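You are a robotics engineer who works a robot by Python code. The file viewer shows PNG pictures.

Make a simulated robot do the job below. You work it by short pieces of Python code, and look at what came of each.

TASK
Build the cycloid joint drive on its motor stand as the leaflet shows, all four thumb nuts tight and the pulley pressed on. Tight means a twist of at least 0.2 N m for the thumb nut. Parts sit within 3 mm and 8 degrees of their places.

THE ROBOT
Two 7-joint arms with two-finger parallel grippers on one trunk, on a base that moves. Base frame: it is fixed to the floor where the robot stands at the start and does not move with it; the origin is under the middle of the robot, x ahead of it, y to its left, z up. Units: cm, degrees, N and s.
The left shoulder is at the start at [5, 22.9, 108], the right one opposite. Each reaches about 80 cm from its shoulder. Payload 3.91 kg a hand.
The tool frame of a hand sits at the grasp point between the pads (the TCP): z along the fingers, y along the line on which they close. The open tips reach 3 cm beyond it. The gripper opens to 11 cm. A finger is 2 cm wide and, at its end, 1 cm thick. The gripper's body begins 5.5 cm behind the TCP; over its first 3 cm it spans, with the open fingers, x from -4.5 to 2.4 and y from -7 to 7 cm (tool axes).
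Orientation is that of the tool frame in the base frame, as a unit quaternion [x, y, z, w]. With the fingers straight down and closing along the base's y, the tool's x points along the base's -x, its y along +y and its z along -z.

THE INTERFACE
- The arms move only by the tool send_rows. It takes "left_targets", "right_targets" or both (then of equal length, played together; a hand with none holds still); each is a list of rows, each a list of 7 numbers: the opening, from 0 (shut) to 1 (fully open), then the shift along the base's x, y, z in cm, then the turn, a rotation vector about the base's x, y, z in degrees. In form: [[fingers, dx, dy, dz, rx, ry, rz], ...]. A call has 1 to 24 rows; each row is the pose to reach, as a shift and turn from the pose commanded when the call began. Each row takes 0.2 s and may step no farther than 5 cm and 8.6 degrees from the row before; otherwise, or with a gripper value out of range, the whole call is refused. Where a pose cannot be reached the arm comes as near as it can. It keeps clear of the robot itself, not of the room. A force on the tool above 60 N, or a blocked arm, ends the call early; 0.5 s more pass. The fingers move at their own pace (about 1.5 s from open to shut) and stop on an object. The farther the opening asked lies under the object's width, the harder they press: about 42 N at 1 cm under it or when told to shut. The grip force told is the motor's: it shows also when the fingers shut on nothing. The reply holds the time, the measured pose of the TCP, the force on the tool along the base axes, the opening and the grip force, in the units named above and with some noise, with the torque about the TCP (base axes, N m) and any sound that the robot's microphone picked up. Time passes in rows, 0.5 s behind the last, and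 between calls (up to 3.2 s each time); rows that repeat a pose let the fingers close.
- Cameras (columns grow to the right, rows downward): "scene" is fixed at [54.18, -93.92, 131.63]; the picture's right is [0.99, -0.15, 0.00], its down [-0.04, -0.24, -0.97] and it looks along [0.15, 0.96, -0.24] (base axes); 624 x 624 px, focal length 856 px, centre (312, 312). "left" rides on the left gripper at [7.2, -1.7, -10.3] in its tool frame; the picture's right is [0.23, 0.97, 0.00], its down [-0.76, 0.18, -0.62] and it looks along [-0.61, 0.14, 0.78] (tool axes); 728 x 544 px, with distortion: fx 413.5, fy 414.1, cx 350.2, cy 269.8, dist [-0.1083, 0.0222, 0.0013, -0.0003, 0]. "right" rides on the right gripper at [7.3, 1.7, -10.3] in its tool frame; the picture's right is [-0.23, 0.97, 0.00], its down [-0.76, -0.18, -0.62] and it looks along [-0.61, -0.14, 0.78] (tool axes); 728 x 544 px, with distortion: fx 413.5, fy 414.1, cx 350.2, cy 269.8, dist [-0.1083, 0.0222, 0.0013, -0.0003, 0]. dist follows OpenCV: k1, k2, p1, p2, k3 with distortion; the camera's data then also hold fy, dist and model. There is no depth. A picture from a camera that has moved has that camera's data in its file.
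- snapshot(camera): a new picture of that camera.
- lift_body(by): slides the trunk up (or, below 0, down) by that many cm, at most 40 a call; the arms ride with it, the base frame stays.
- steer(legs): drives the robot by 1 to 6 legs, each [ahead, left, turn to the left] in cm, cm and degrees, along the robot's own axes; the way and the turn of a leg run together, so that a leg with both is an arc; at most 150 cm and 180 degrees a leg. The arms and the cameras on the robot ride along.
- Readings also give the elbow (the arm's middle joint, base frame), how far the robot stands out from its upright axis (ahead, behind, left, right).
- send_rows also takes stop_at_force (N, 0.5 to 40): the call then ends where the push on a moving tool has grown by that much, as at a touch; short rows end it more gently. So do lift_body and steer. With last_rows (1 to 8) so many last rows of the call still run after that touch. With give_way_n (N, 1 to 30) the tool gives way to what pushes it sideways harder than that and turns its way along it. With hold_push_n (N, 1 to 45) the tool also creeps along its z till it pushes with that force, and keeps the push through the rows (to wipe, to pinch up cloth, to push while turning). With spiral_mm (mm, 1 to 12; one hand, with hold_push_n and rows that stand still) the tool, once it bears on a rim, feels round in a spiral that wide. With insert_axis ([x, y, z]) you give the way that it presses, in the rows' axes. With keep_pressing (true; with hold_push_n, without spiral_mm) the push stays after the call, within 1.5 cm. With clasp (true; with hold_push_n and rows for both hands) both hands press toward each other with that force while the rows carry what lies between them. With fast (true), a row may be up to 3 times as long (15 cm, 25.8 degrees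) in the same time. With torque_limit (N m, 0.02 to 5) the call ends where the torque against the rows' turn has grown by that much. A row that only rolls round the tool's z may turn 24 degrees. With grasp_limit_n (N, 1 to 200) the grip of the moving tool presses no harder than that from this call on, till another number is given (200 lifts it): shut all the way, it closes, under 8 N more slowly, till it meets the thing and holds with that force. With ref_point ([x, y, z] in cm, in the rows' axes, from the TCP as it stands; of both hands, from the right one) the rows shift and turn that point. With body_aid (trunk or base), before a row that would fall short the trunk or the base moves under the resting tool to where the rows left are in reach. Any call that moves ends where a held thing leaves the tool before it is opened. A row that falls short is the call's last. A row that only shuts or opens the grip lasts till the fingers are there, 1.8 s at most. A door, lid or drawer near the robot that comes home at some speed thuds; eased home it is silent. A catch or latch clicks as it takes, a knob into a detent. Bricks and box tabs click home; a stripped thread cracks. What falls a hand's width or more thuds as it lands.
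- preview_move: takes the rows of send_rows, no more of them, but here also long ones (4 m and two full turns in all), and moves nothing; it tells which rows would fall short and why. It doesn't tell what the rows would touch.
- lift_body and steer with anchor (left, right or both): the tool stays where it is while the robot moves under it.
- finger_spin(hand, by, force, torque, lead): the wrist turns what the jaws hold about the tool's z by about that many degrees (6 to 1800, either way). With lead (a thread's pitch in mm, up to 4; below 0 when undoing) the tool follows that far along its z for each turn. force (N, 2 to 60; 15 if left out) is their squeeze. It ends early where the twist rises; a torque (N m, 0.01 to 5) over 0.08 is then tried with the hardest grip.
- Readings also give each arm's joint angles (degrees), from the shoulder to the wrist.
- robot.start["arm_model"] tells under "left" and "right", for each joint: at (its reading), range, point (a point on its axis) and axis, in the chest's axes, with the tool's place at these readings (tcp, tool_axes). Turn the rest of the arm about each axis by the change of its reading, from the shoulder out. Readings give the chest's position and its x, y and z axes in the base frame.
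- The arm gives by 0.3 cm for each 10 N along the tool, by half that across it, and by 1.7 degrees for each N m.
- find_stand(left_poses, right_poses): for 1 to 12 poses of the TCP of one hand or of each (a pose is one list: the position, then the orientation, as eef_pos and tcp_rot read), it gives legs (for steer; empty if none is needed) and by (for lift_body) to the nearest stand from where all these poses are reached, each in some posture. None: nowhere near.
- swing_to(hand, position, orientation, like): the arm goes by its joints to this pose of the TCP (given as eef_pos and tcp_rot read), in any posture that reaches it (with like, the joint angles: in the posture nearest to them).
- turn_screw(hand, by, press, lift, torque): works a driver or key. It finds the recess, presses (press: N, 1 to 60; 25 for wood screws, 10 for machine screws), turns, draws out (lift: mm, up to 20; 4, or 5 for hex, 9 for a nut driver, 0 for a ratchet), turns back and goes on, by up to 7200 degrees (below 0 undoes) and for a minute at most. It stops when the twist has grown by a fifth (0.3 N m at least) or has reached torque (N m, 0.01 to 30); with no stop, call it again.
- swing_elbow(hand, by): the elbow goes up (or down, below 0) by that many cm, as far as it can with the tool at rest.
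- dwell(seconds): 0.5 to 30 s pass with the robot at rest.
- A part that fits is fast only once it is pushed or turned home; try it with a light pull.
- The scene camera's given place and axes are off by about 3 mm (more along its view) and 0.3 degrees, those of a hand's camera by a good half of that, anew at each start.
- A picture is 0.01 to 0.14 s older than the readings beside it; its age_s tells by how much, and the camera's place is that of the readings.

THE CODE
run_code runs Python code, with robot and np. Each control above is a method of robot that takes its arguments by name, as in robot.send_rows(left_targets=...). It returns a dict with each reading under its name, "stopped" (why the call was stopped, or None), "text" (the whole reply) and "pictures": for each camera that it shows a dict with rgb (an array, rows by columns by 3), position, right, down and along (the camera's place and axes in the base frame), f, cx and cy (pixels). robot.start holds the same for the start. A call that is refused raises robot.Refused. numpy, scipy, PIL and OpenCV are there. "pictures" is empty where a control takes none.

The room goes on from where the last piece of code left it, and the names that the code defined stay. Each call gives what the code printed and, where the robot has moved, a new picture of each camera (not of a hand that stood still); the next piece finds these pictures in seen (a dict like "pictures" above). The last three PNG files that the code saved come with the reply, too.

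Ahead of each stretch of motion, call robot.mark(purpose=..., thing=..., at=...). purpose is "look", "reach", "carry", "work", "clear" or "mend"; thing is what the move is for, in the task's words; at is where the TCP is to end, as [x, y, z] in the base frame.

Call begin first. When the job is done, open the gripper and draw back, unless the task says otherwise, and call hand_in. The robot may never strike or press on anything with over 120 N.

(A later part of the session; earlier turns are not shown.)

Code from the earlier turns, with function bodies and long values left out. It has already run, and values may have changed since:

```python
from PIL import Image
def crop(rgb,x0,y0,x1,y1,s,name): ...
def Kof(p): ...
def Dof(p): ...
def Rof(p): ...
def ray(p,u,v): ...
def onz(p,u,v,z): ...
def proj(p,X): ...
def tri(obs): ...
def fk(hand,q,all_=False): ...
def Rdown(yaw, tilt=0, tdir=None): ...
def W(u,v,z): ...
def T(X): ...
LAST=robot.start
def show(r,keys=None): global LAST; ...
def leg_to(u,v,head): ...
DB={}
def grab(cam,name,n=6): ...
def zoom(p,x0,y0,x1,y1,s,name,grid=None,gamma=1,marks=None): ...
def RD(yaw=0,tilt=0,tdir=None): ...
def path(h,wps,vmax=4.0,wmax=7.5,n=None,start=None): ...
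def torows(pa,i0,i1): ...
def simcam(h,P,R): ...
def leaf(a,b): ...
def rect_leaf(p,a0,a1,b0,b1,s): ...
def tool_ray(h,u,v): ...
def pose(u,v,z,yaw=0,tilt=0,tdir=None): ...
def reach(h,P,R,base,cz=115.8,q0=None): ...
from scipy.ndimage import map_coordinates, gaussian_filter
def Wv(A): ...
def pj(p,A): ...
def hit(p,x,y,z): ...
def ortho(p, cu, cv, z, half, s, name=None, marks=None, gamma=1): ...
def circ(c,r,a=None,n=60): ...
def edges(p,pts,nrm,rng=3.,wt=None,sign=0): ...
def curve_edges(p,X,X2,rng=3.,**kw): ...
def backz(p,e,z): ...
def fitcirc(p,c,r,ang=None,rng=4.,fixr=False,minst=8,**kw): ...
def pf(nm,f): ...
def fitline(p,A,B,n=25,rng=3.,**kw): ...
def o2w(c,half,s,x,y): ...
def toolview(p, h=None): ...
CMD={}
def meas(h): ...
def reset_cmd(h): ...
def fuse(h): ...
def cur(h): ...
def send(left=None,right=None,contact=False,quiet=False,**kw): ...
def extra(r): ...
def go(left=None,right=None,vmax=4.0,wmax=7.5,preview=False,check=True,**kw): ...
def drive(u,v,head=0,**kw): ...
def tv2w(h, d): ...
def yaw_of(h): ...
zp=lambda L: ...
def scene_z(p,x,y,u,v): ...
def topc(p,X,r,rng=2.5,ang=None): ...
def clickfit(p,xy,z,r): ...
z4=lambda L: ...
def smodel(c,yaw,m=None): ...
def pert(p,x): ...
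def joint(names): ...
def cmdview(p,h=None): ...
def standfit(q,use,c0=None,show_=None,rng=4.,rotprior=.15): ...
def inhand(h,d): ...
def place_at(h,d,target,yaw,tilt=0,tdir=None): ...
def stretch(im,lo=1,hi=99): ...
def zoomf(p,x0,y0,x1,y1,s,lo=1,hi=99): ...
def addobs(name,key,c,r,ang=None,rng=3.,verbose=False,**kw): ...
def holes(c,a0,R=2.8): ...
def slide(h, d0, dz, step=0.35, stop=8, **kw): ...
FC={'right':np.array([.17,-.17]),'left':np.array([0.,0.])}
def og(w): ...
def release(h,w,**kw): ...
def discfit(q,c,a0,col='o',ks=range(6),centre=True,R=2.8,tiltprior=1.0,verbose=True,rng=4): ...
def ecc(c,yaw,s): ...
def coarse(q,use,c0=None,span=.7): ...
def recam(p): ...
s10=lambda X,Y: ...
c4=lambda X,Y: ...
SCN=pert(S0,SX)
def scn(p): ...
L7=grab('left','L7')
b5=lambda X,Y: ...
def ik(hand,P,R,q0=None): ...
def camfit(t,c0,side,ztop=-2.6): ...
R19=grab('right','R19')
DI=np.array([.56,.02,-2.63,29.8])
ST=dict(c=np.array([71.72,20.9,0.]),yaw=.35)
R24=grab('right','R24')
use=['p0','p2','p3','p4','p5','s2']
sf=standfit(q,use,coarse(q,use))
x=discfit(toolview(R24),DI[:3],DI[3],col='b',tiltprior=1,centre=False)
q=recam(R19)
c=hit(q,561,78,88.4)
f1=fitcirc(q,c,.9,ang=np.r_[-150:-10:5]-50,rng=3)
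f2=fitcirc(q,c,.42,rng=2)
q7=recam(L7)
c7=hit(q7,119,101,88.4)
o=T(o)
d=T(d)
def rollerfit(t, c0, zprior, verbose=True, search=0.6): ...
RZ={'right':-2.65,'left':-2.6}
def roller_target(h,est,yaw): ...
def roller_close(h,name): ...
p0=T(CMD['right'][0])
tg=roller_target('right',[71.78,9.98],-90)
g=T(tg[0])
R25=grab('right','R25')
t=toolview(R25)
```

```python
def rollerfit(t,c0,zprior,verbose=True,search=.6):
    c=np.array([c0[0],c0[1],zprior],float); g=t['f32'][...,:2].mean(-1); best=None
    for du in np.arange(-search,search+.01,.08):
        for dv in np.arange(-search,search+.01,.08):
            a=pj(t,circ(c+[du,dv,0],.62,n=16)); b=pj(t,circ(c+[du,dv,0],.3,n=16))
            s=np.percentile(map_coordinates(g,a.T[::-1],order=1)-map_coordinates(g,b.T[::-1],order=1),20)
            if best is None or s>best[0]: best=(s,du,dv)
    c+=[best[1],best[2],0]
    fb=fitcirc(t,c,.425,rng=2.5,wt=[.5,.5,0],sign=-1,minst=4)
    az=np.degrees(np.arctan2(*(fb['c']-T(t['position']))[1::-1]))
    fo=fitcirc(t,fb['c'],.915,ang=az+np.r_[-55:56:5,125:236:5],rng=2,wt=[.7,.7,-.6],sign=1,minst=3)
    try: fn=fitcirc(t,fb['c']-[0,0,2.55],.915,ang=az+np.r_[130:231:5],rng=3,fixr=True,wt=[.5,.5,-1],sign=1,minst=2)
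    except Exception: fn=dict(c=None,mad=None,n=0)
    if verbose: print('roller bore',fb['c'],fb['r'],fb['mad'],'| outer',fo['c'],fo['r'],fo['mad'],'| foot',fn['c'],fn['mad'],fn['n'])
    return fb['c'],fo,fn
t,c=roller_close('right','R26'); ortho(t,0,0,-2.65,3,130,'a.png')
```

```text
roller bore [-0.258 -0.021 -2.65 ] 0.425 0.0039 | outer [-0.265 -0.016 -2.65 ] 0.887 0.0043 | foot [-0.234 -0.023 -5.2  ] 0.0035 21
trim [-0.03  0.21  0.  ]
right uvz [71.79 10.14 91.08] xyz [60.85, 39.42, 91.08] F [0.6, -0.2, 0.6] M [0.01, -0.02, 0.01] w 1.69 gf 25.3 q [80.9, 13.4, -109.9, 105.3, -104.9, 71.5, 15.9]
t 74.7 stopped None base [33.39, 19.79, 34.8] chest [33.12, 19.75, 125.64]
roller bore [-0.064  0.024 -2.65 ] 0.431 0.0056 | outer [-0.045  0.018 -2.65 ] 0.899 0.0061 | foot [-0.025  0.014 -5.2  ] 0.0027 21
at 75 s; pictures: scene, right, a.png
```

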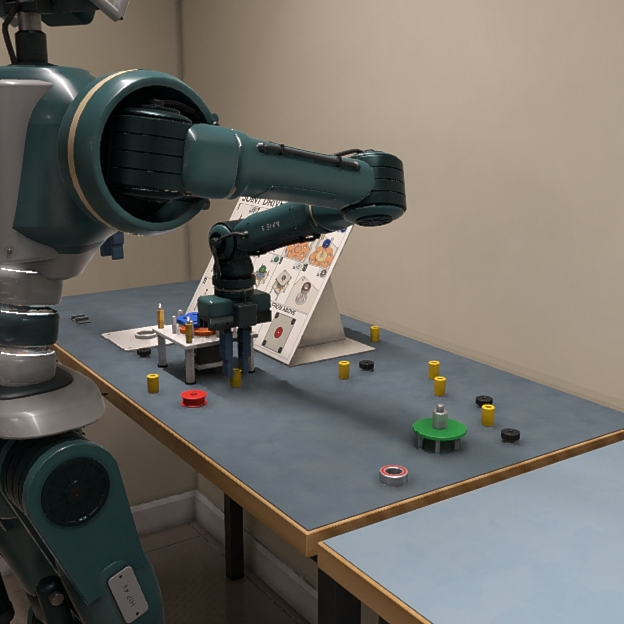

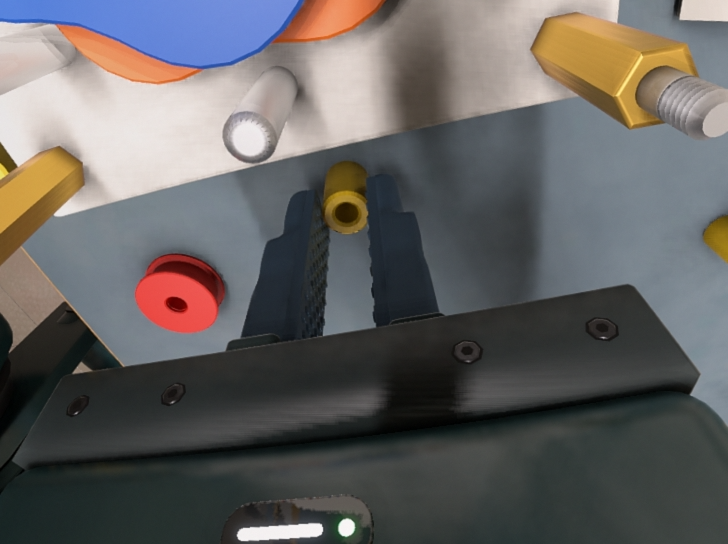

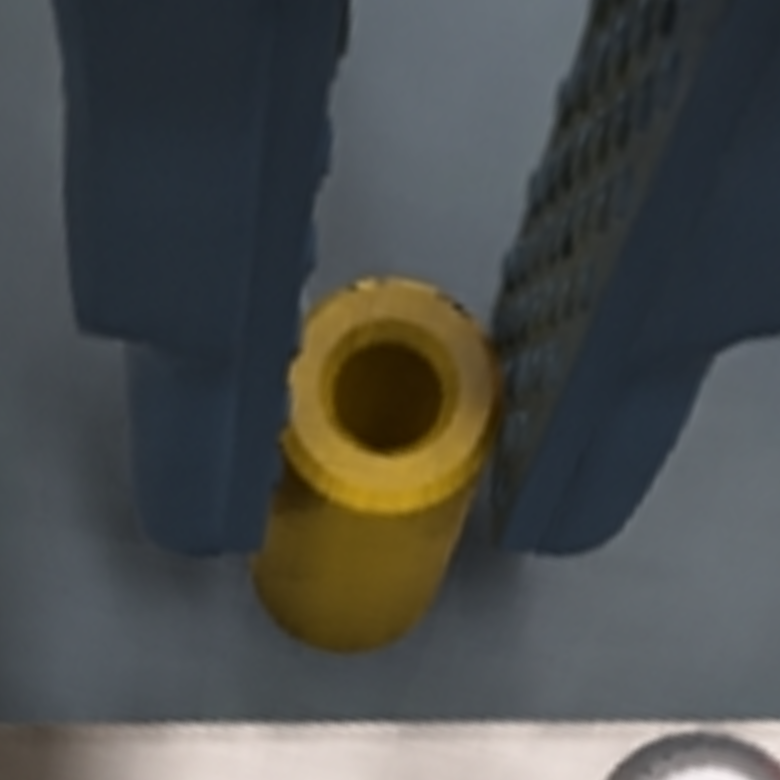

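```python
FOOT={}
def pin_xy(k,c=None,yaw=None):
    return smodel(ST['c'] if c is None else c,ST['yaw'] if yaw is None else yaw)['p%d'%k]
def visible_feats(q,h,excl=()):
    M=smodel(ST['c'],ST['yaw']); out=[]
    for k,X in M.items():
        if k in excl: continue
        x_,y_=pj(q,X)[0]; lim=(380-.165*x_ if h=='right' else 265+.155*x_)
        if not(14<x_<714 and 12<y_<lim-12): continue
        if 255<x_<445 and y_>155: continue
        out.append(k)
    return out
def roller_look(h,name,k):
    p=grab(h,name,5); q=cmdview(p); use=visible_feats(q,h,('p%d'%k,)); print(use)
    sf=standfit(q,use,coarse(q,use,span=.5)); c,fo,fn=rollerfit(toolview(p),FC[h],RZ[h],search=.25)
    ft=np.array([*((c[:2]+fn['c'][:2])/2),RZ[h]-2.7]); FOOT[h]=ft
    hw=inhand(h,ft); X=sf['M']['p%d'%k]; print('foot',hw.round(2),'pin',X.round(2))
    zoom(p,60,0,660,340,2,'a.png',marks=pj(q,list(sf['M'].values())))
    return X-hw,sf
FOOT['right']=np.array([-.04,.015,-5.35]); X=pin_xy(1); tg=place_at('right',FOOT['right'],[X[0],X[1],96.1],-85); p0=T(CMD['right'][0])
robot.mark(purpose='carry',thing='roller',at=list(tg[0]-[0,0,3.2]))
r=go(right=[(W(p0[0],p0[1],97),RD(-90)),(W(72.6,11.2,102),RD(-88)),(W(75,16.4,102.4),RD(-85)),tg])
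d,sf=roller_look('right','R27',1); print(d)
```

```text
right uvz [ 75.94  17.6  101.38] xyz [61.47, 47.94, 101.38] F [-0.1, -0.1, -0.4] M [-0.03, -0.02, 0.02] w 1.69 gf 24.7 q [90.2, 3.1, -99.5, 90.6, -90.0, 80.5, 2.7]
t 76.3 stopped None base [33.39, 19.79, 34.8] chest [33.13, 19.74, 125.65]
['p2', 'p5', 'p6', 's3']
stand [ 7.1624e+01  2.0930e+01 -6.2000e-02] yaw 0.55 tilt [ 0.06 -0.  ] {'p2': [0.0, -0.1], 'p5': [0.1, 0.1], 'p6': [-0.1, 0.1], 's3': [-0.1, -0.1]}
roller bore [-0.055  0.022 -2.65 ] 0.423 0.0035 | outer [-0.041  0.014 -2.65 ] 0.903 0.0053 | foot [-0.021  0.021 -5.2  ] 0.0048 21
foot [75.87 17.67 96.08] pin [75.72 17.73 95.53]
[-0.14845426  0.05754864 -0.54205155]
at 76 s; pictures: scene, right, a.png
```

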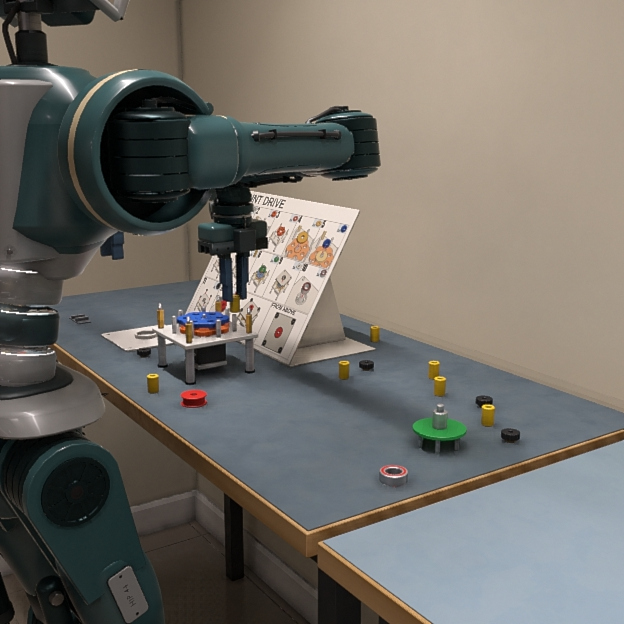

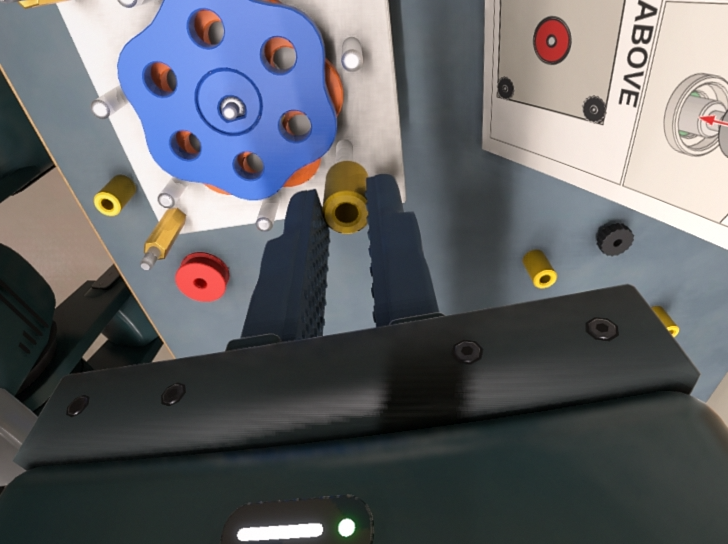

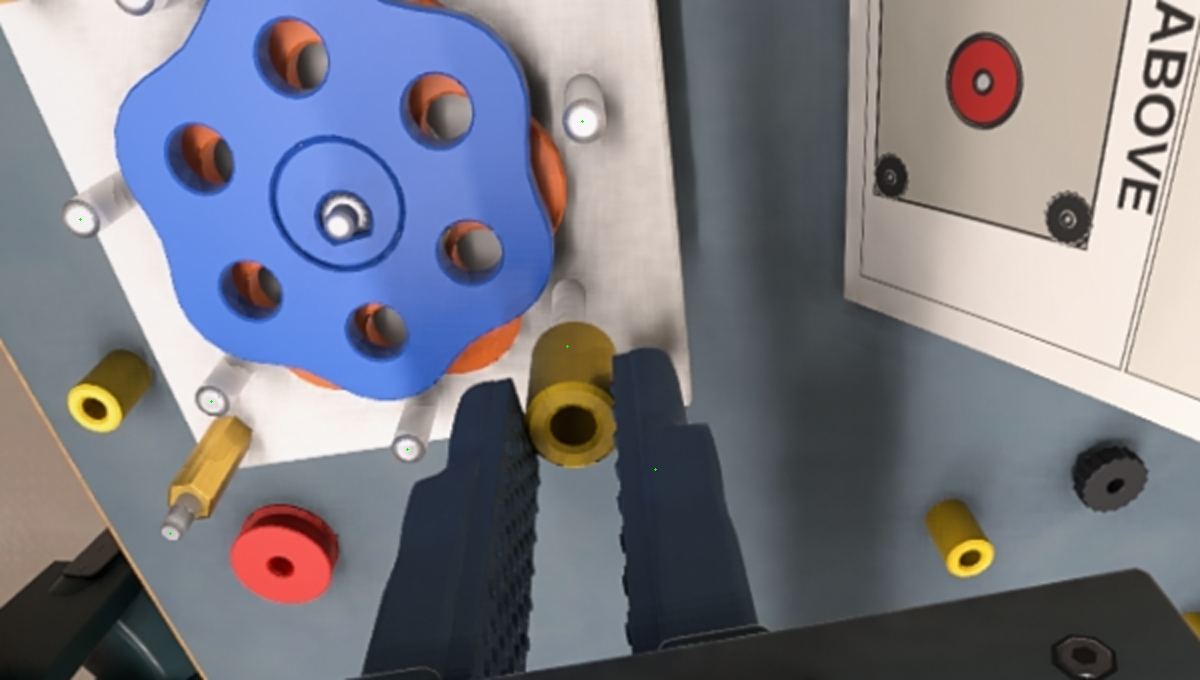

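```python
def roller_in(h,d,name):
    robot.mark(purpose='work',thing='roller',at=list(CMD[h][0]+Wv(d)-[0,0,2.7]))
    z0=CMD[h][0][2]; tot=-d[2]+2.7
    r=slide(h,[d[0],d[1],-.15],tot-.15,step=.45,stop=8)
    print('went',round(z0-LAST[h+'_eef_pos'][2],2),'of',round(tot,2)); p=grab(h,name,3); zoom(p,240,100,460,280,4,'b.png')
    return r
r=roller_in('right',d,'R28')
```

```text
right uvz [ 75.68  17.69 100.86] xyz [61.2, 47.91, 100.86] F [1.3, -0.9, 0.4] M [0.0, -0.05, -0.04] w 1.69 gf 24.5 q [89.7, 2.8, -99.9, 90.8, -90.7, 80.1, 3.3]
t 77.7 stopped stopped in row 5 (right hand): the force on the tool changed by as much as was asked; the commanded pose now lies on the row's line, as far along as the tool got base [33.39, 19.79, 34.8] chest [33.12, 19.74, 125.64]
went 0.57 of 3.24
at 78 s; pictures: scene, right, b.png
```

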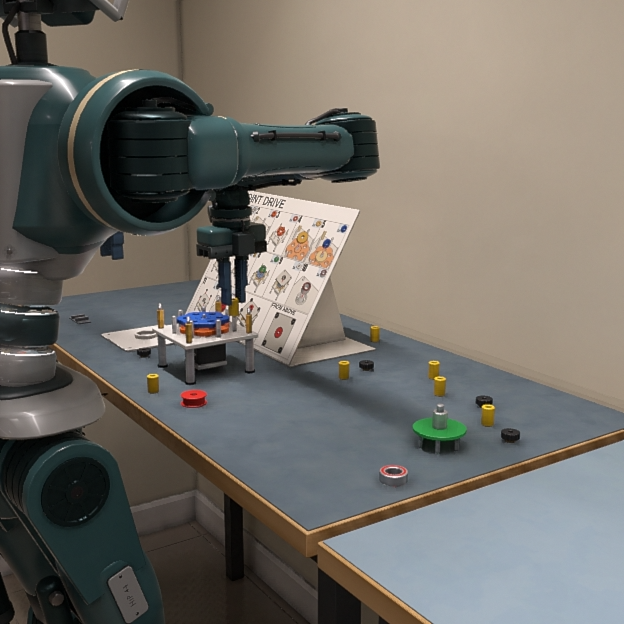

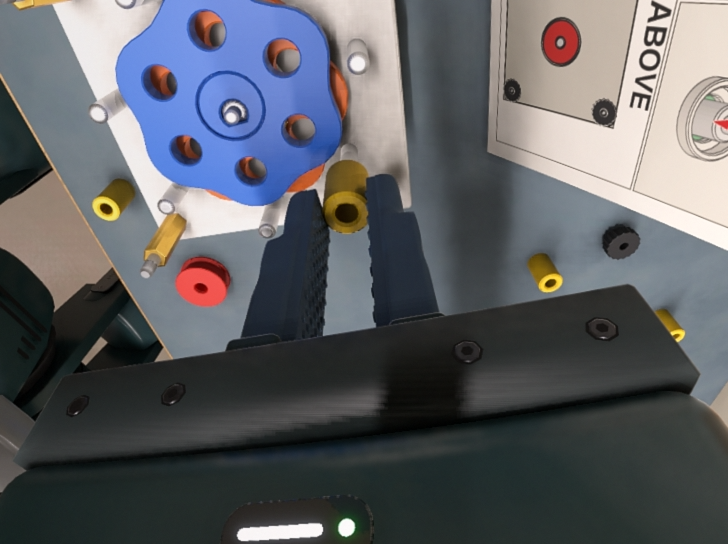

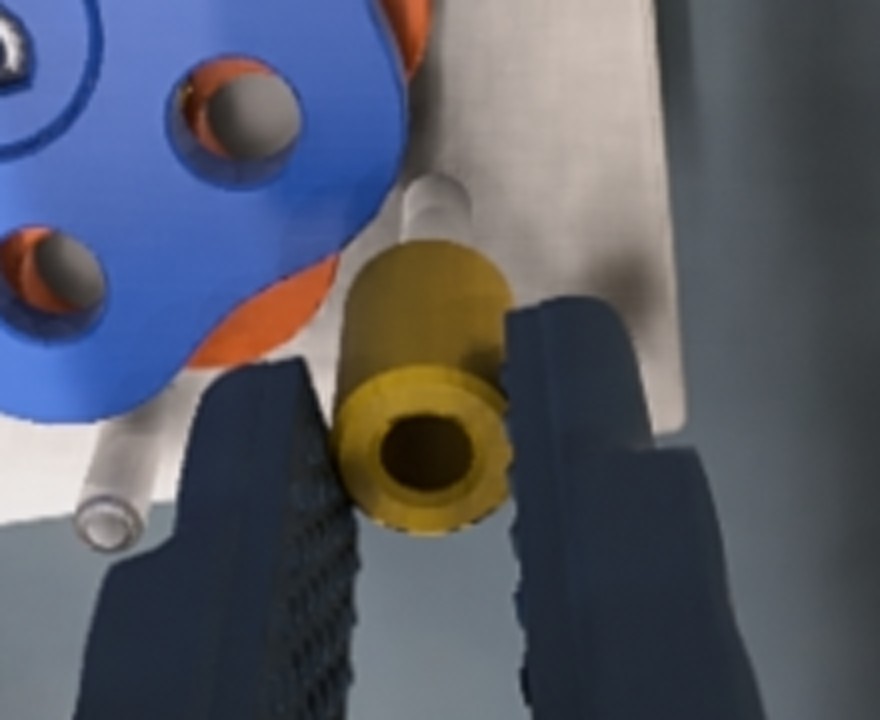

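```python
d,sf=roller_look('right','R29',1); print(d)
q=cmdview(DB['R29'])
x=discfit(q,[*ecc(sf['c'],sf['yaw'],-1),94.8+sf['c'][2]],-90,col='b',tiltprior=.2,centre=False); print(ecc(sf['c'],sf['yaw'],-1))
X=sf['M']['p1']; zoom(DB['R29'],315,130,385,240,8,'b.png',marks=np.r_[pj(q,circ([X[0],X[1],X[2]-2.85],.4,n=24)),pj(q,circ(X,.4,n=24))])
```

```text
['p2', 'p5', 'p6', 's3']
stand [71.716 20.97  -0.095] yaw 0.47 tilt [ 0.08 -0.  ] {'p2': [0.0, -0.1], 'p5': [0.2, 0.1], 'p6': [0.0, 0.1], 's3': [-0.2, -0.0]}
roller bore [-0.044  0.021 -2.65 ] 0.418 0.0047 | outer [-0.036  0.011 -2.65 ] 0.892 0.0058 | foot [-0.063  0.046 -5.2  ] 0.0023 21
foot [75.75 17.75 95.51] pin [75.81 17.76 95.5 ]
[ 0.05723571  0.01484421 -0.009948  ]
disc [71.654 21.223 94.826] a0 -89.44 tilt [ 0.07 -0.08] {0: ([-0.7, 0.1], 0.684), 1: ([-0.0, -0.1], 0.718), 2: ([-0.0, -0.1], 0.715), 3: ([0.2, -0.0], 0.713), 4: ([-0.1, 0.5], 0.664), 5: ([-0.0, 0.1], 0.66)}
[71.71312756 21.26959152]
at 78 s; pictures: a.png, b.png
```

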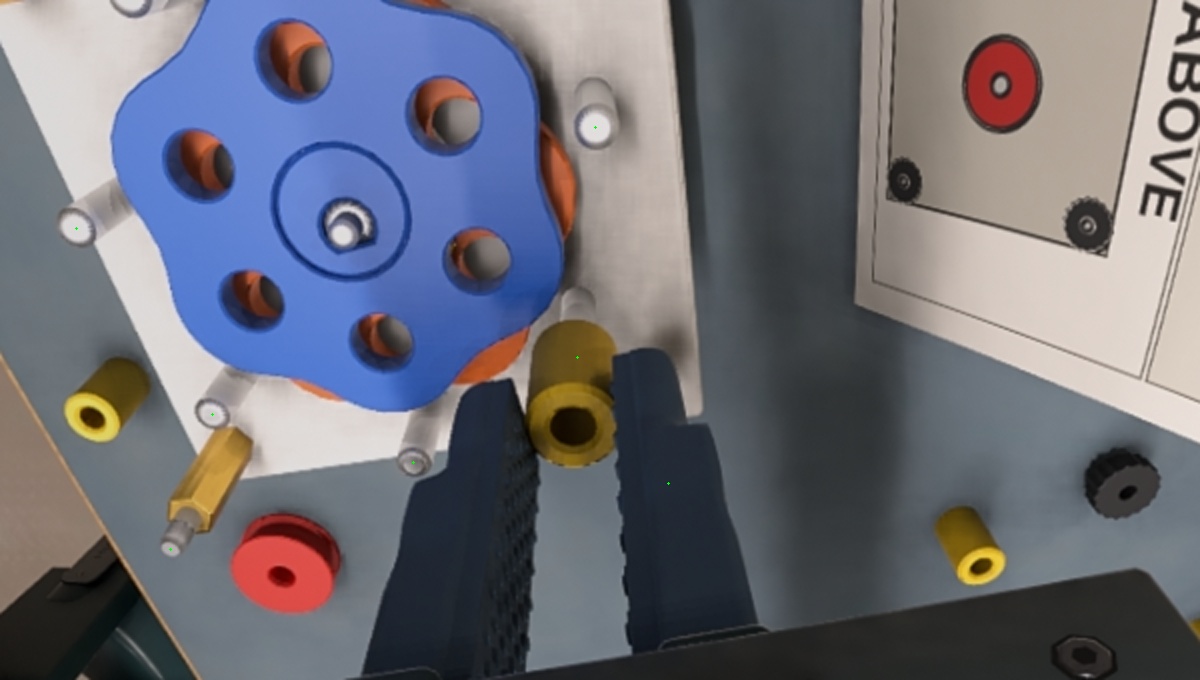

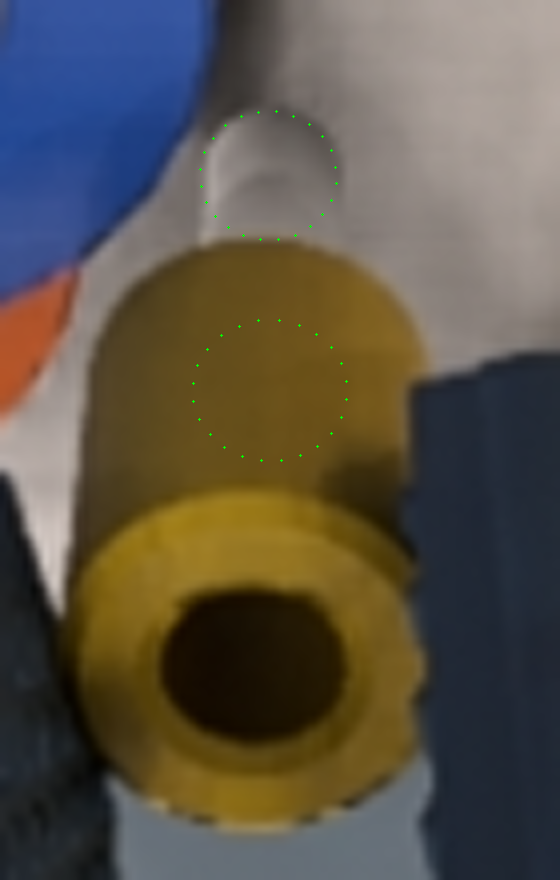

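```python
r=slide('right',[.055,.015,0],.55,step=.2,stop=8)
d,sf=roller_look('right','R30',1); print(d)
```

```text
right uvz [ 75.87  17.69 100.39] xyz [61.37, 47.99, 100.39] F [1.7, 0.7, 0.3] M [0.03, -0.11, -0.01] w 1.69 gf 25.1 q [89.2, 2.7, -100.4, 90.5, -91.2, 79.6, 3.3]
t 78.8 stopped None base [33.39, 19.79, 34.8] chest [33.14, 19.75, 125.64]
['p2', 'p5', 'p6', 's3']
stand [ 7.1712e+01  2.0958e+01 -7.0000e-02] yaw 0.52 tilt [ 0.11 -0.  ] {'p2': [-0.0, -0.1], 'p5': [0.4, 0.0], 'p6': [-0.0, 0.1], 's3': [-0.1, 0.0]}
roller bore [-0.045  0.02  -2.65 ] 0.418 0.0044 | outer [-0.036  0.012 -2.65 ] 0.892 0.0059 | foot [-0.068  0.042 -5.2  ] 0.0034 21
foot [75.8  17.76 94.96] pin [75.81 17.75 95.52]
[ 0.00387593 -0.01095406  0.56335427]
at 79 s; pictures: scene, right, a.png
```

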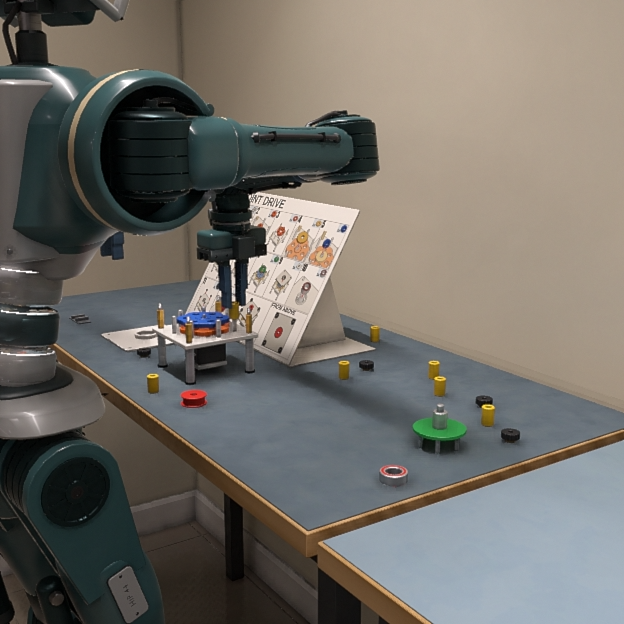

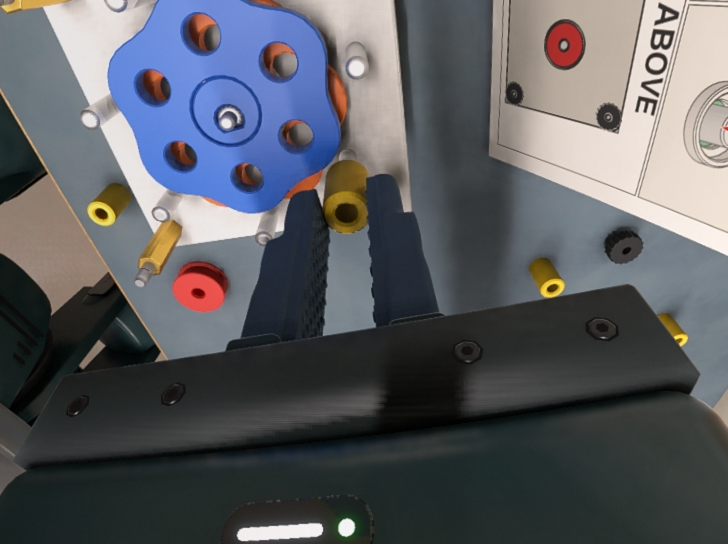

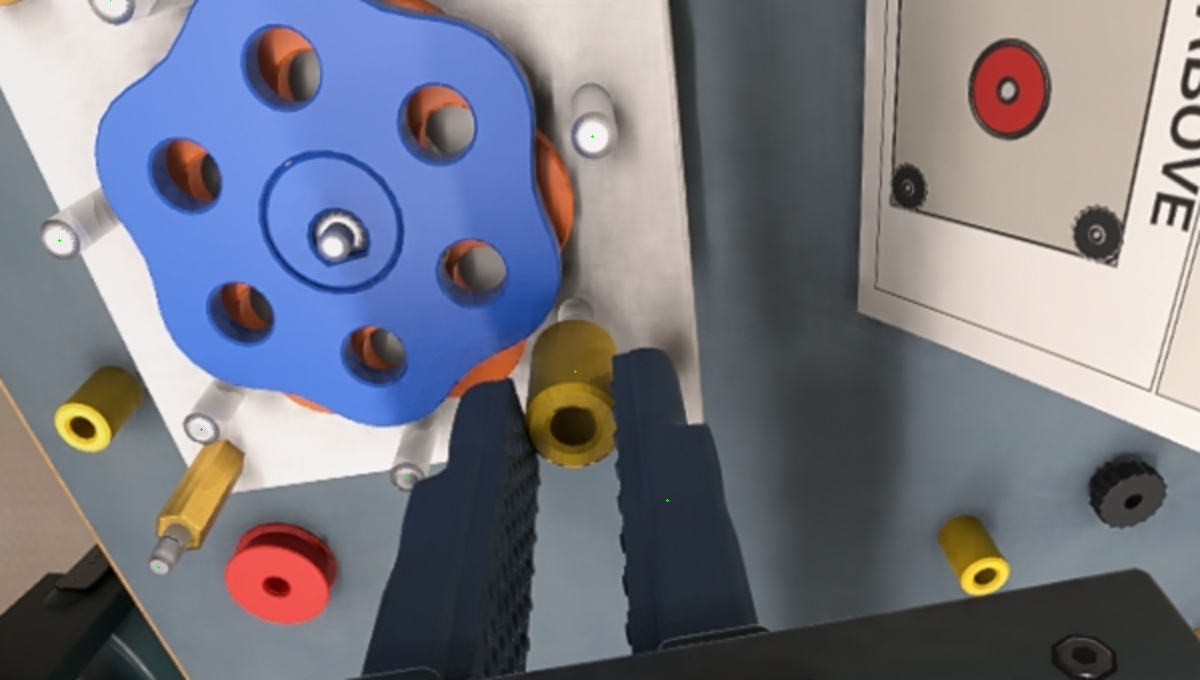

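```python
r=slide('right',[.04,0,0],2.1,step=.3,stop=9)
d,sf=roller_look('right','R31',1); print(d)
```

```text
right uvz [75.72 17.68 98.19] xyz [61.24, 47.92, 98.19] F [0.6, 1.2, 2.6] M [-0.06, -0.02, 0.04] w 1.69 gf 24.8 q [87.2, 2.3, -102.0, 89.3, -92.9, 77.9, 2.8]
t 81.1 stopped None base [33.39, 19.79, 34.8] chest [33.11, 19.75, 125.65]
['p0', 'p2', 'p5', 'p6', 's3']
stand [71.705 20.937 -0.106] yaw 0.38 tilt [ 0.14 -0.02] {'p0': [0.1, -0.1], 'p2': [-0.0, -0.1], 'p5': [0.3, 0.0], 'p6': [0.0, -0.0], 's3': [-0.2, 0.1]}
roller bore [ 0.028  0.006 -2.65 ] 0.528 0.006 | outer [ 1.00e-03  1.20e-02 -2.65e+00] 0.925 0.0073 | foot [-0.073  0.017 -5.2  ] 0.0039 20
foot [75.83 17.73 92.86] pin [75.79 17.72 95.49]
[-0.0335257  -0.00610281  2.62839251]
at 81 s; pictures: scene, right, a.png
```

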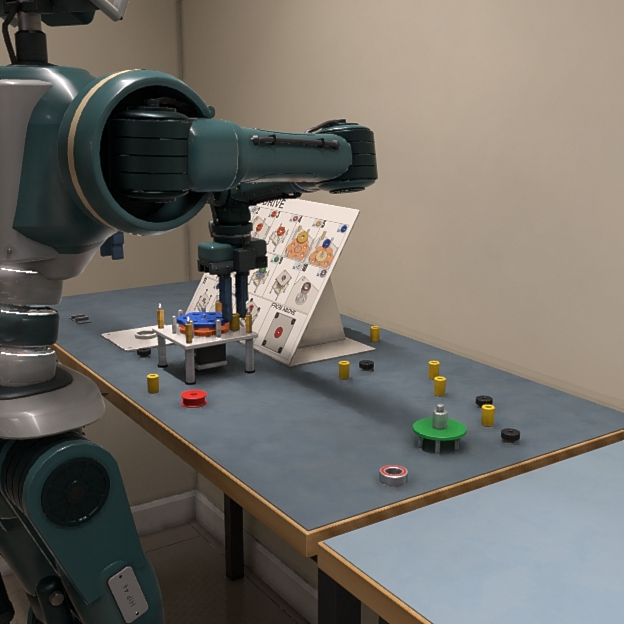

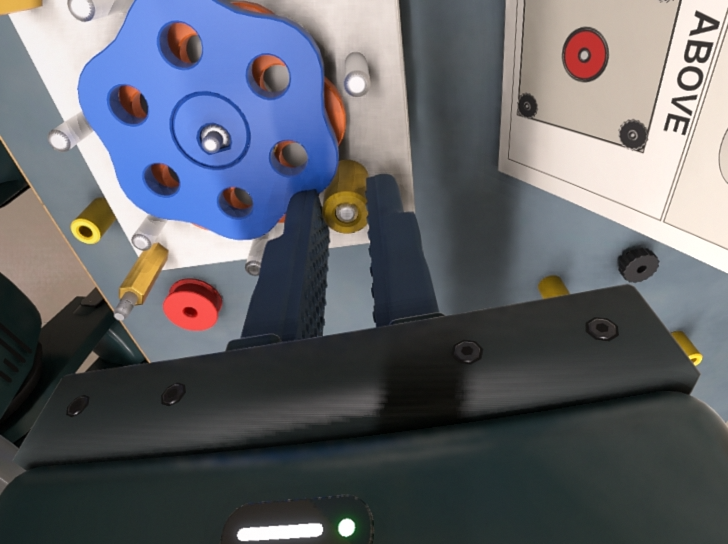

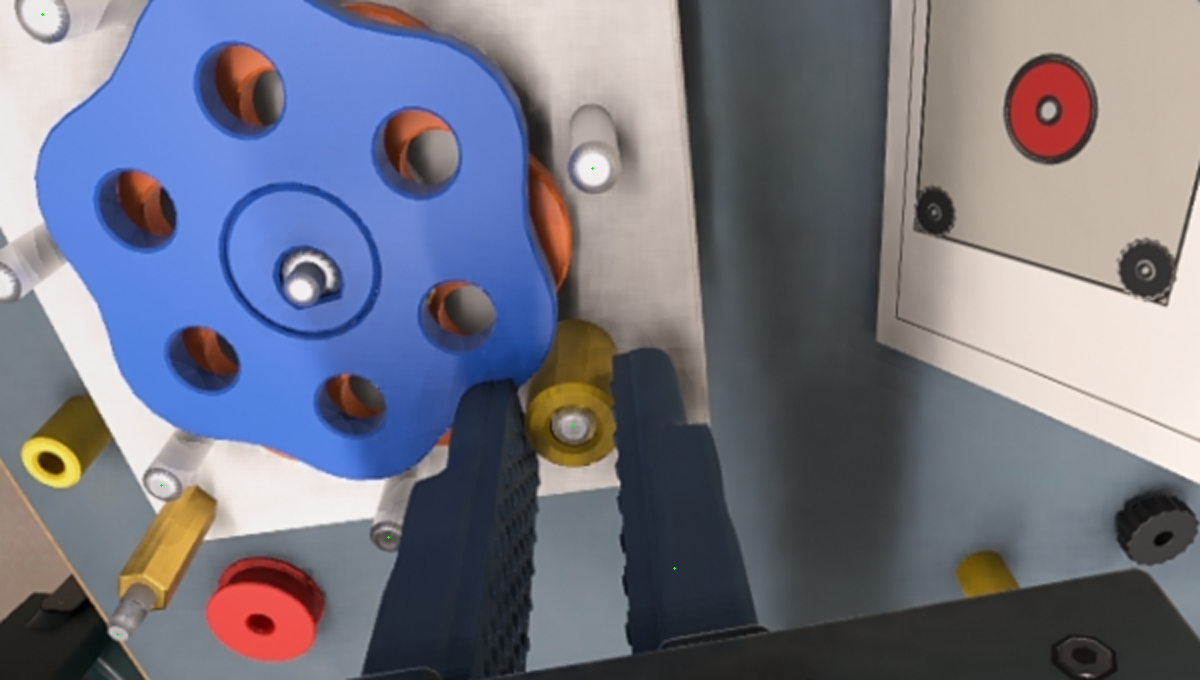

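```python
def locate_roller(name,est):
    q=recam(DB[name]); c,fo,fn=rollerfit(q,est,88.4,verbose=False); return c
est={}
est['r1']=np.mean([locate_roller(n,[59.5,15.1]) for n in('R27','R31','R24')],0); est['r3']=np.mean([locate_roller(n,[88.9,3.7]) for n in('R27','R30')],0); print(est)
robot.mark(purpose='clear',thing='roller',at=list(CMD['right'][0]+[0,0,4]))
release('right',2.5)
p0=T(CMD['right'][0]); tr=roller_target('right',est['r3'],-30); g=T(tr[0]); tl_=roller_target('left',est['r1'],5); gl=T(tl_[0])
robot.mark(purpose='reach',thing='roller',at=list(tr[0]))
r=go(right=[(W(p0[0],p0[1],101.3),RD(-85),og(2.6)),(W(p0[0]+2,p0[1]-4,102.5),RD(-72),og(3.2)),(W(g[0]-2,g[1]+.6,99),RD(-36),og(3.6)),(W(g[0],g[1],94.5),RD(-30),og(3.6)),(tr[0],tr[1],og(3.6))],
     left=[(W(60,24,103),RD(5),og(3.6)),(W(gl[0],gl[1],96),RD(5),og(3.6)),(tl_[0],tl_[1],og(3.6))])
for h,n in (('left','L9'),('right','R32')):
    p=grab(h,n,4); rollerfit(toolview(p),FC[h],RZ[h])
```

```text
{'r1': array([59.46766667, 14.80066667, 88.4       ]), 'r3': array([89.0275,  3.885 , 88.4   ])}
t 81.8 stopped None base [33.39, 19.79, 34.8] chest [33.12, 19.75, 125.65]
Traceback (most recent call last):
  File "code58", line 10, in <module>
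    r=go(right=[(W(p0[0],p0[1],101.3),RD(-85),og(2.6)),(W(p0[0]+2,p0[1]-4,102.5),RD(-72),og(3.2)),(W(g[0]-2,g[1]+.6,99),RD(-36),og(3.6)),(W(g[0],g[1],94.5),RD(-30),og(3.6)),(tr[0],tr[1],og(3.6))],
  File "code16", line 36, in go
    if 'every row is in reach' not in r['text']: raise RuntimeError(r['text'])
                                                 ^^^^^^^^^^^^^^^^^^^^^^^^^^^^^
RuntimeError: left hand would fall short: row 4, 5, 6, 7, 8 (row 4: joint 4 at its end (1 is at the shoulder); short by 1.8 cm and 0.0 degrees; another posture of the arm reaches the last pose; with body_aid the robot looks for a place from which the rows are in reach)
at 82 s; pictures: scene, right
```

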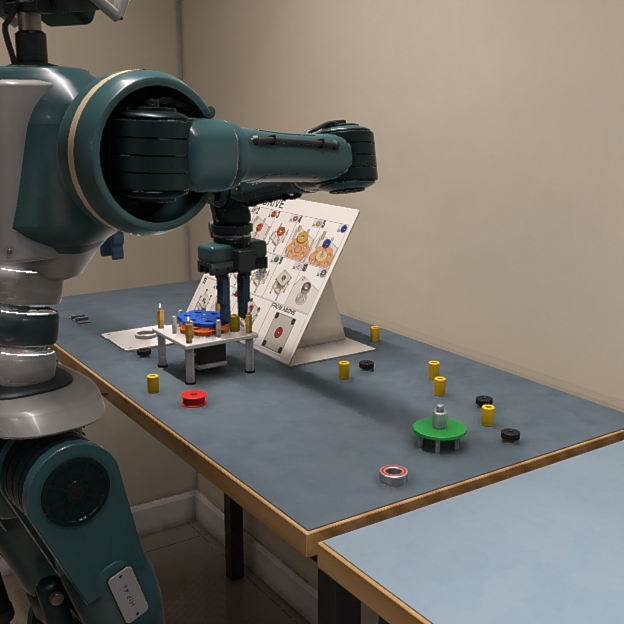

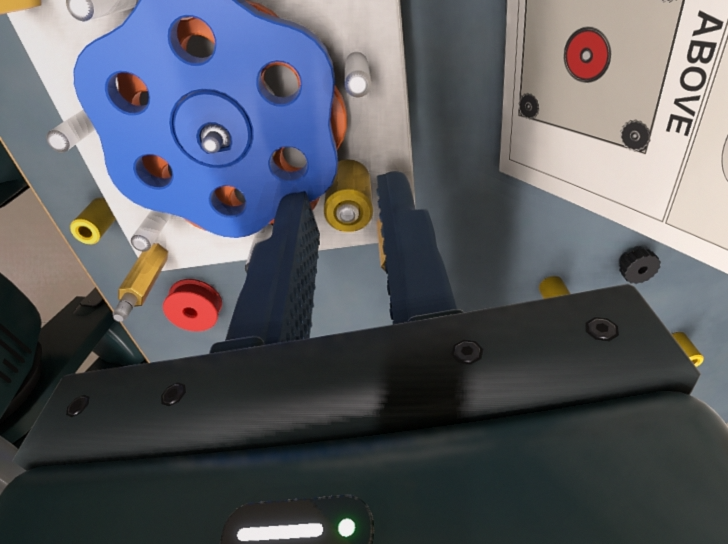

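```python
def discs_state(p,name=None,use=None,a0=-90,ks=range(6)):
    q=cmdview(p); h=p['cam']; use=use or visible_feats(q,h); sf=standfit(q,use,coarse(q,use,span=.5))
    x=discfit(q,[*ecc(sf['c'],sf['yaw'],-1),94.85+sf['c'][2]],a0,col='b',tiltprior=.3,centre=False,ks=ks,rng=3)
    print('blue: angle off',round(x[3]-(-90+sf['yaw']),2),'centre rel',(x[:3]-[*sf['c'][:2],sf['c'][2]]).round(2)); return q,sf,x
print(LAST['right_force'],LAST['right_moment'],LAST['right_width'])
R32=grab('right','R32'); q,sf,x=discs_state(R32,use=['p0','p2','p4','p5','p6','s3'],a0=-96)
q1,sf1,x1=discs_state(DB['R31'],use=['p0','p2','p4','p5','p6','s3'])
Image.fromarray(np.hstack([zoom(DB['R31'],60,0,440,280,2.4,None),zoom(R32,60,0,440,280,2.4,None)])).save('a.png')
```

```text
[0.8, 0.0, 0.8] [-0.01, 0.02, 0.01] 2.5
stand [71.788 20.962 -0.   ] yaw 0.38 tilt [ 0.11 -0.01] {'p2': [-0.0, -0.1], 'p5': [0.4, 0.1], 'p6': [0.0, -0.0], 's3': [-0.1, 0.0]}
disc [71.871 21.329 95.062] a0 -97.21 tilt [3.38 0.47] {0: ([0.5, 0.2], 0.645), 1: ([-1.4, 0.8], 0.661), 2: ([-0.1, 0.1], 0.707), 3: ([-0.0, -0.2], 0.714), 4: ([-0.0, -0.0], 0.66), 5: ([0.8, -0.2], 0.654)}
blue: angle off -7.6 centre rel [8.000e-02 3.700e-01 9.506e+01]
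stand [71.763 20.941 -0.097] yaw 0.4 tilt [ 0.11 -0.02] {'p0': [0.1, -0.1], 'p2': [-0.0, -0.1], 'p5': [0.3, 0.0], 'p6': [-0.0, -0.0], 's3': [-0.1, 0.1]}
disc [71.683 21.185 94.759] a0 -89.66 tilt [-0.08  0.03] {0: ([-0.1, 0.0], 0.656), 1: ([1.1, 0.0], 0.675), 2: ([0.0, -0.1], 0.718), 3: ([-0.4, 0.5], 0.681), 4: ([0.2, -0.0], 0.656), 5: ([-0.2, -0.1], 0.654)}
blue: angle off -0.07 centre rel [-8.000e-02  2.400e-01  9.486e+01]
at 82 s; pictures: a.png
```

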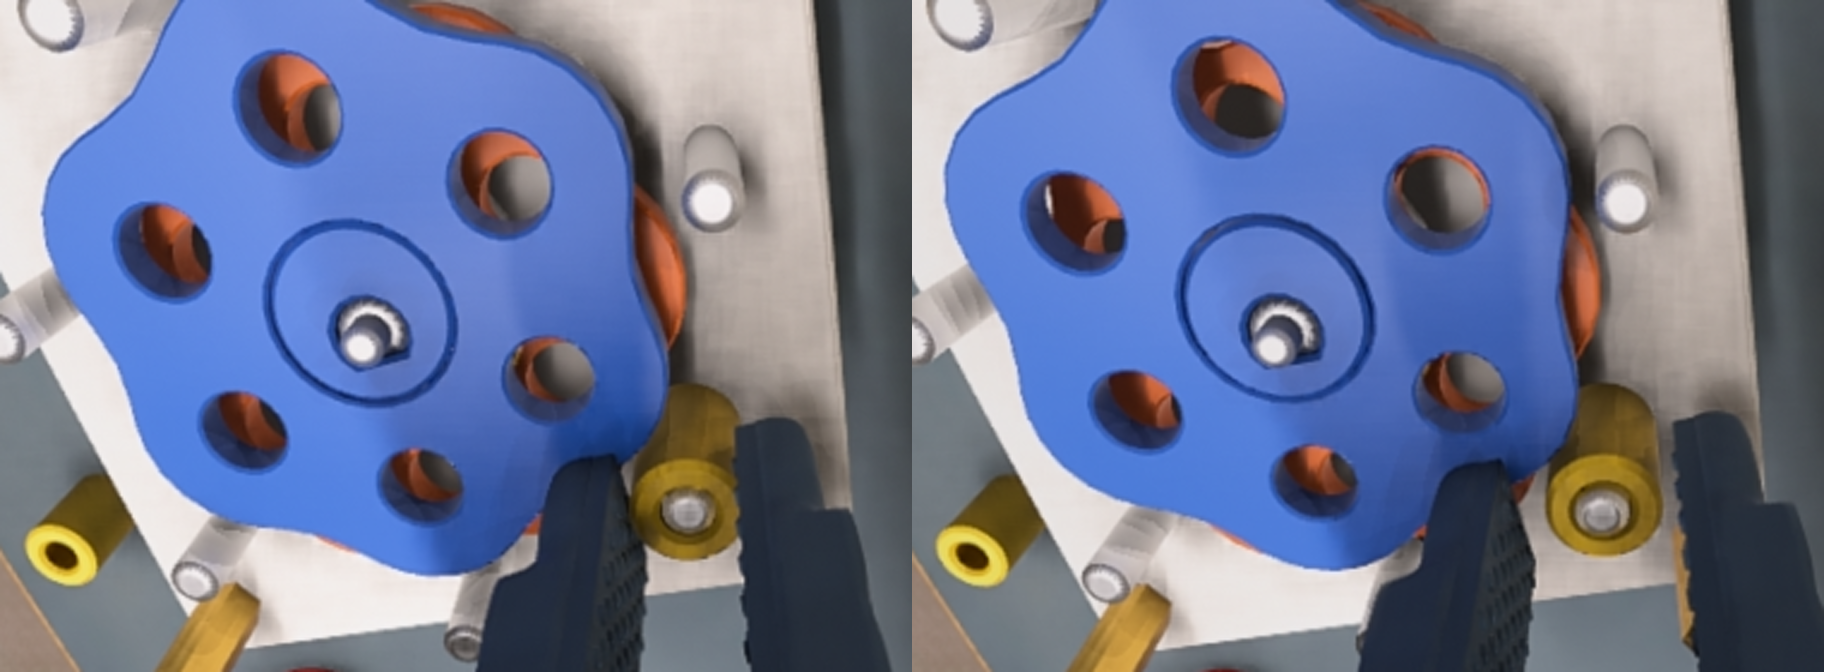

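```python
robot.mark(purpose='mend',thing='blue disc',at=list(CMD['right'][0]))
r=send(right=[[og(1.2),0,0,0,0,0,0]],grasp_limit_n=10,contact=True)
R33=grab('right','R33'); q,sf,x=discs_state(R33,use=['p0','p2','p4','p5','p6','s3'],a0=-92)
zoom(R33,60,0,440,280,3,'a.png')
```

```text
right uvz [75.91 17.73 98.25] xyz [61.39, 48.04, 98.25] F [1.0, 0.6, -0.1] M [0.02, -0.01, 0.04] w 1.75 gf 7.0 q [87.1, 2.4, -102.0, 89.3, -92.9, 77.9, 2.8]
t 82.8 stopped None base [33.39, 19.79, 34.8] chest [33.12, 19.76, 125.65]
stand [ 7.1778e+01  2.0948e+01 -5.7000e-02] yaw 0.38 tilt [ 0.07 -0.02] {'p0': [0.3, -0.3], 'p2': [-0.0, -0.1], 'p5': [0.3, 0.1], 'p6': [-0.0, 0.0], 's3': [-0.1, 0.0]}
disc [71.814 21.243 94.886] a0 -92.48 tilt [0.71 0.08] {0: ([0.0, 0.4], 0.658), 1: ([-0.1, 0.2], 0.716), 2: ([-0.2, -0.1], 0.713), 3: ([0.2, -0.1], 0.716), 4: ([-0.1, 0.1], 0.657), 5: ([0.2, -0.0], 0.654)}
blue: angle off -2.87 centre rel [4.000e-02 3.000e-01 9.494e+01]
at 83 s; pictures: scene, right, a.png
```

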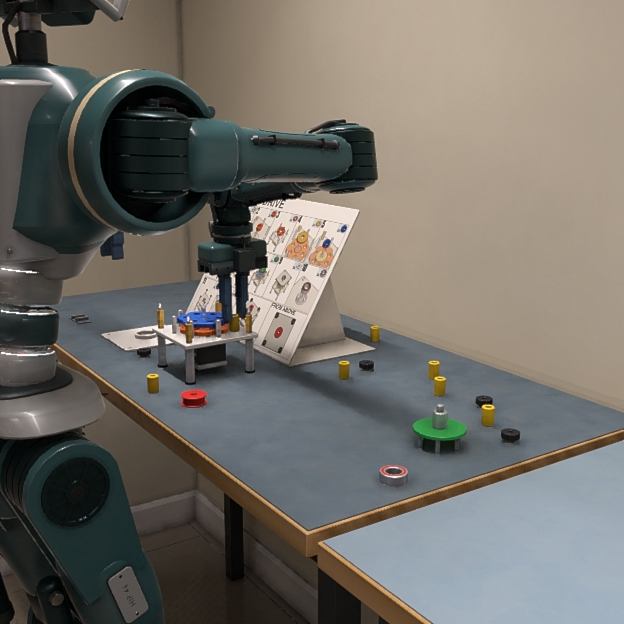

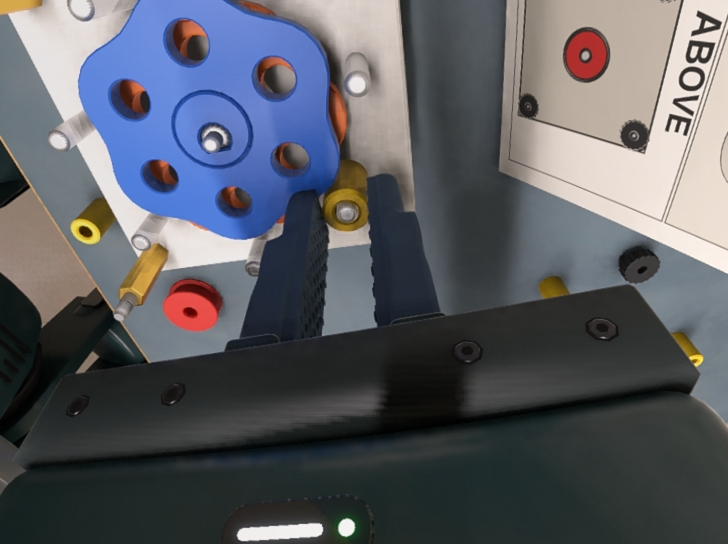

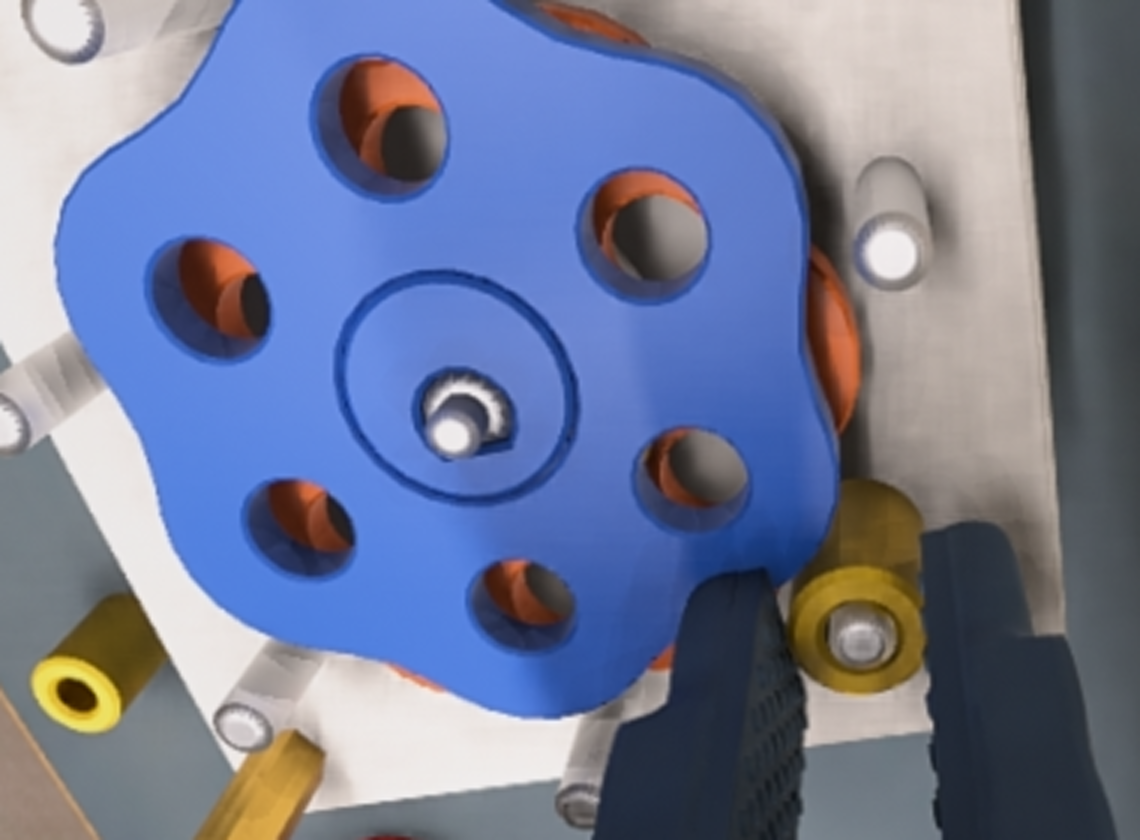

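```python
r=send(right=[[og(1.2),0,0,-.015,0,0,-4],[og(1.2),0,0,-.02,0,0,-8]],contact=True)
R34=grab('right','R34'); q,sf,x=discs_state(R34,use=['p0','p2','p4','p5','p6','s3'],a0=-90)
zoom(R34,60,0,440,280,3,'a.png')
```

```text
right uvz [75.89 17.69 98.24] xyz [61.39, 48.0, 98.24] F [0.3, 1.7, 1.5] M [0.04, 0.0, 0.04] w 1.75 gf 6.2 q [87.0, 2.6, -101.9, 89.7, -93.3, 77.8, 10.9]
t 83.6 stopped None base [33.39, 19.8, 34.8] chest [33.11, 19.77, 125.65]
stand [ 7.1797e+01  2.0986e+01 -5.1000e-02] yaw 0.2 tilt [-0.06  0.05] {'p2': [0.2, -0.0], 'p4': [-0.3, 0.1], 'p5': [0.4, 0.1], 'p6': [0.1, -0.0], 's3': [-0.1, -0.1]}
disc [71.824 21.359 94.925] a0 -90.9 tilt [0.33 0.34] {0: ([0.1, 0.4], 0.657), 1: ([-0.1, 0.3], 0.713), 2: ([-0.3, 0.1], 0.713), 3: ([0.2, -0.3], 0.709), 4: ([-0.1, 0.0], 0.661), 5: ([0.2, -0.0], 0.66)}
blue: angle off -1.09 centre rel [3.000e-02 3.700e-01 9.498e+01]
at 84 s; pictures: scene, right, a.png
```

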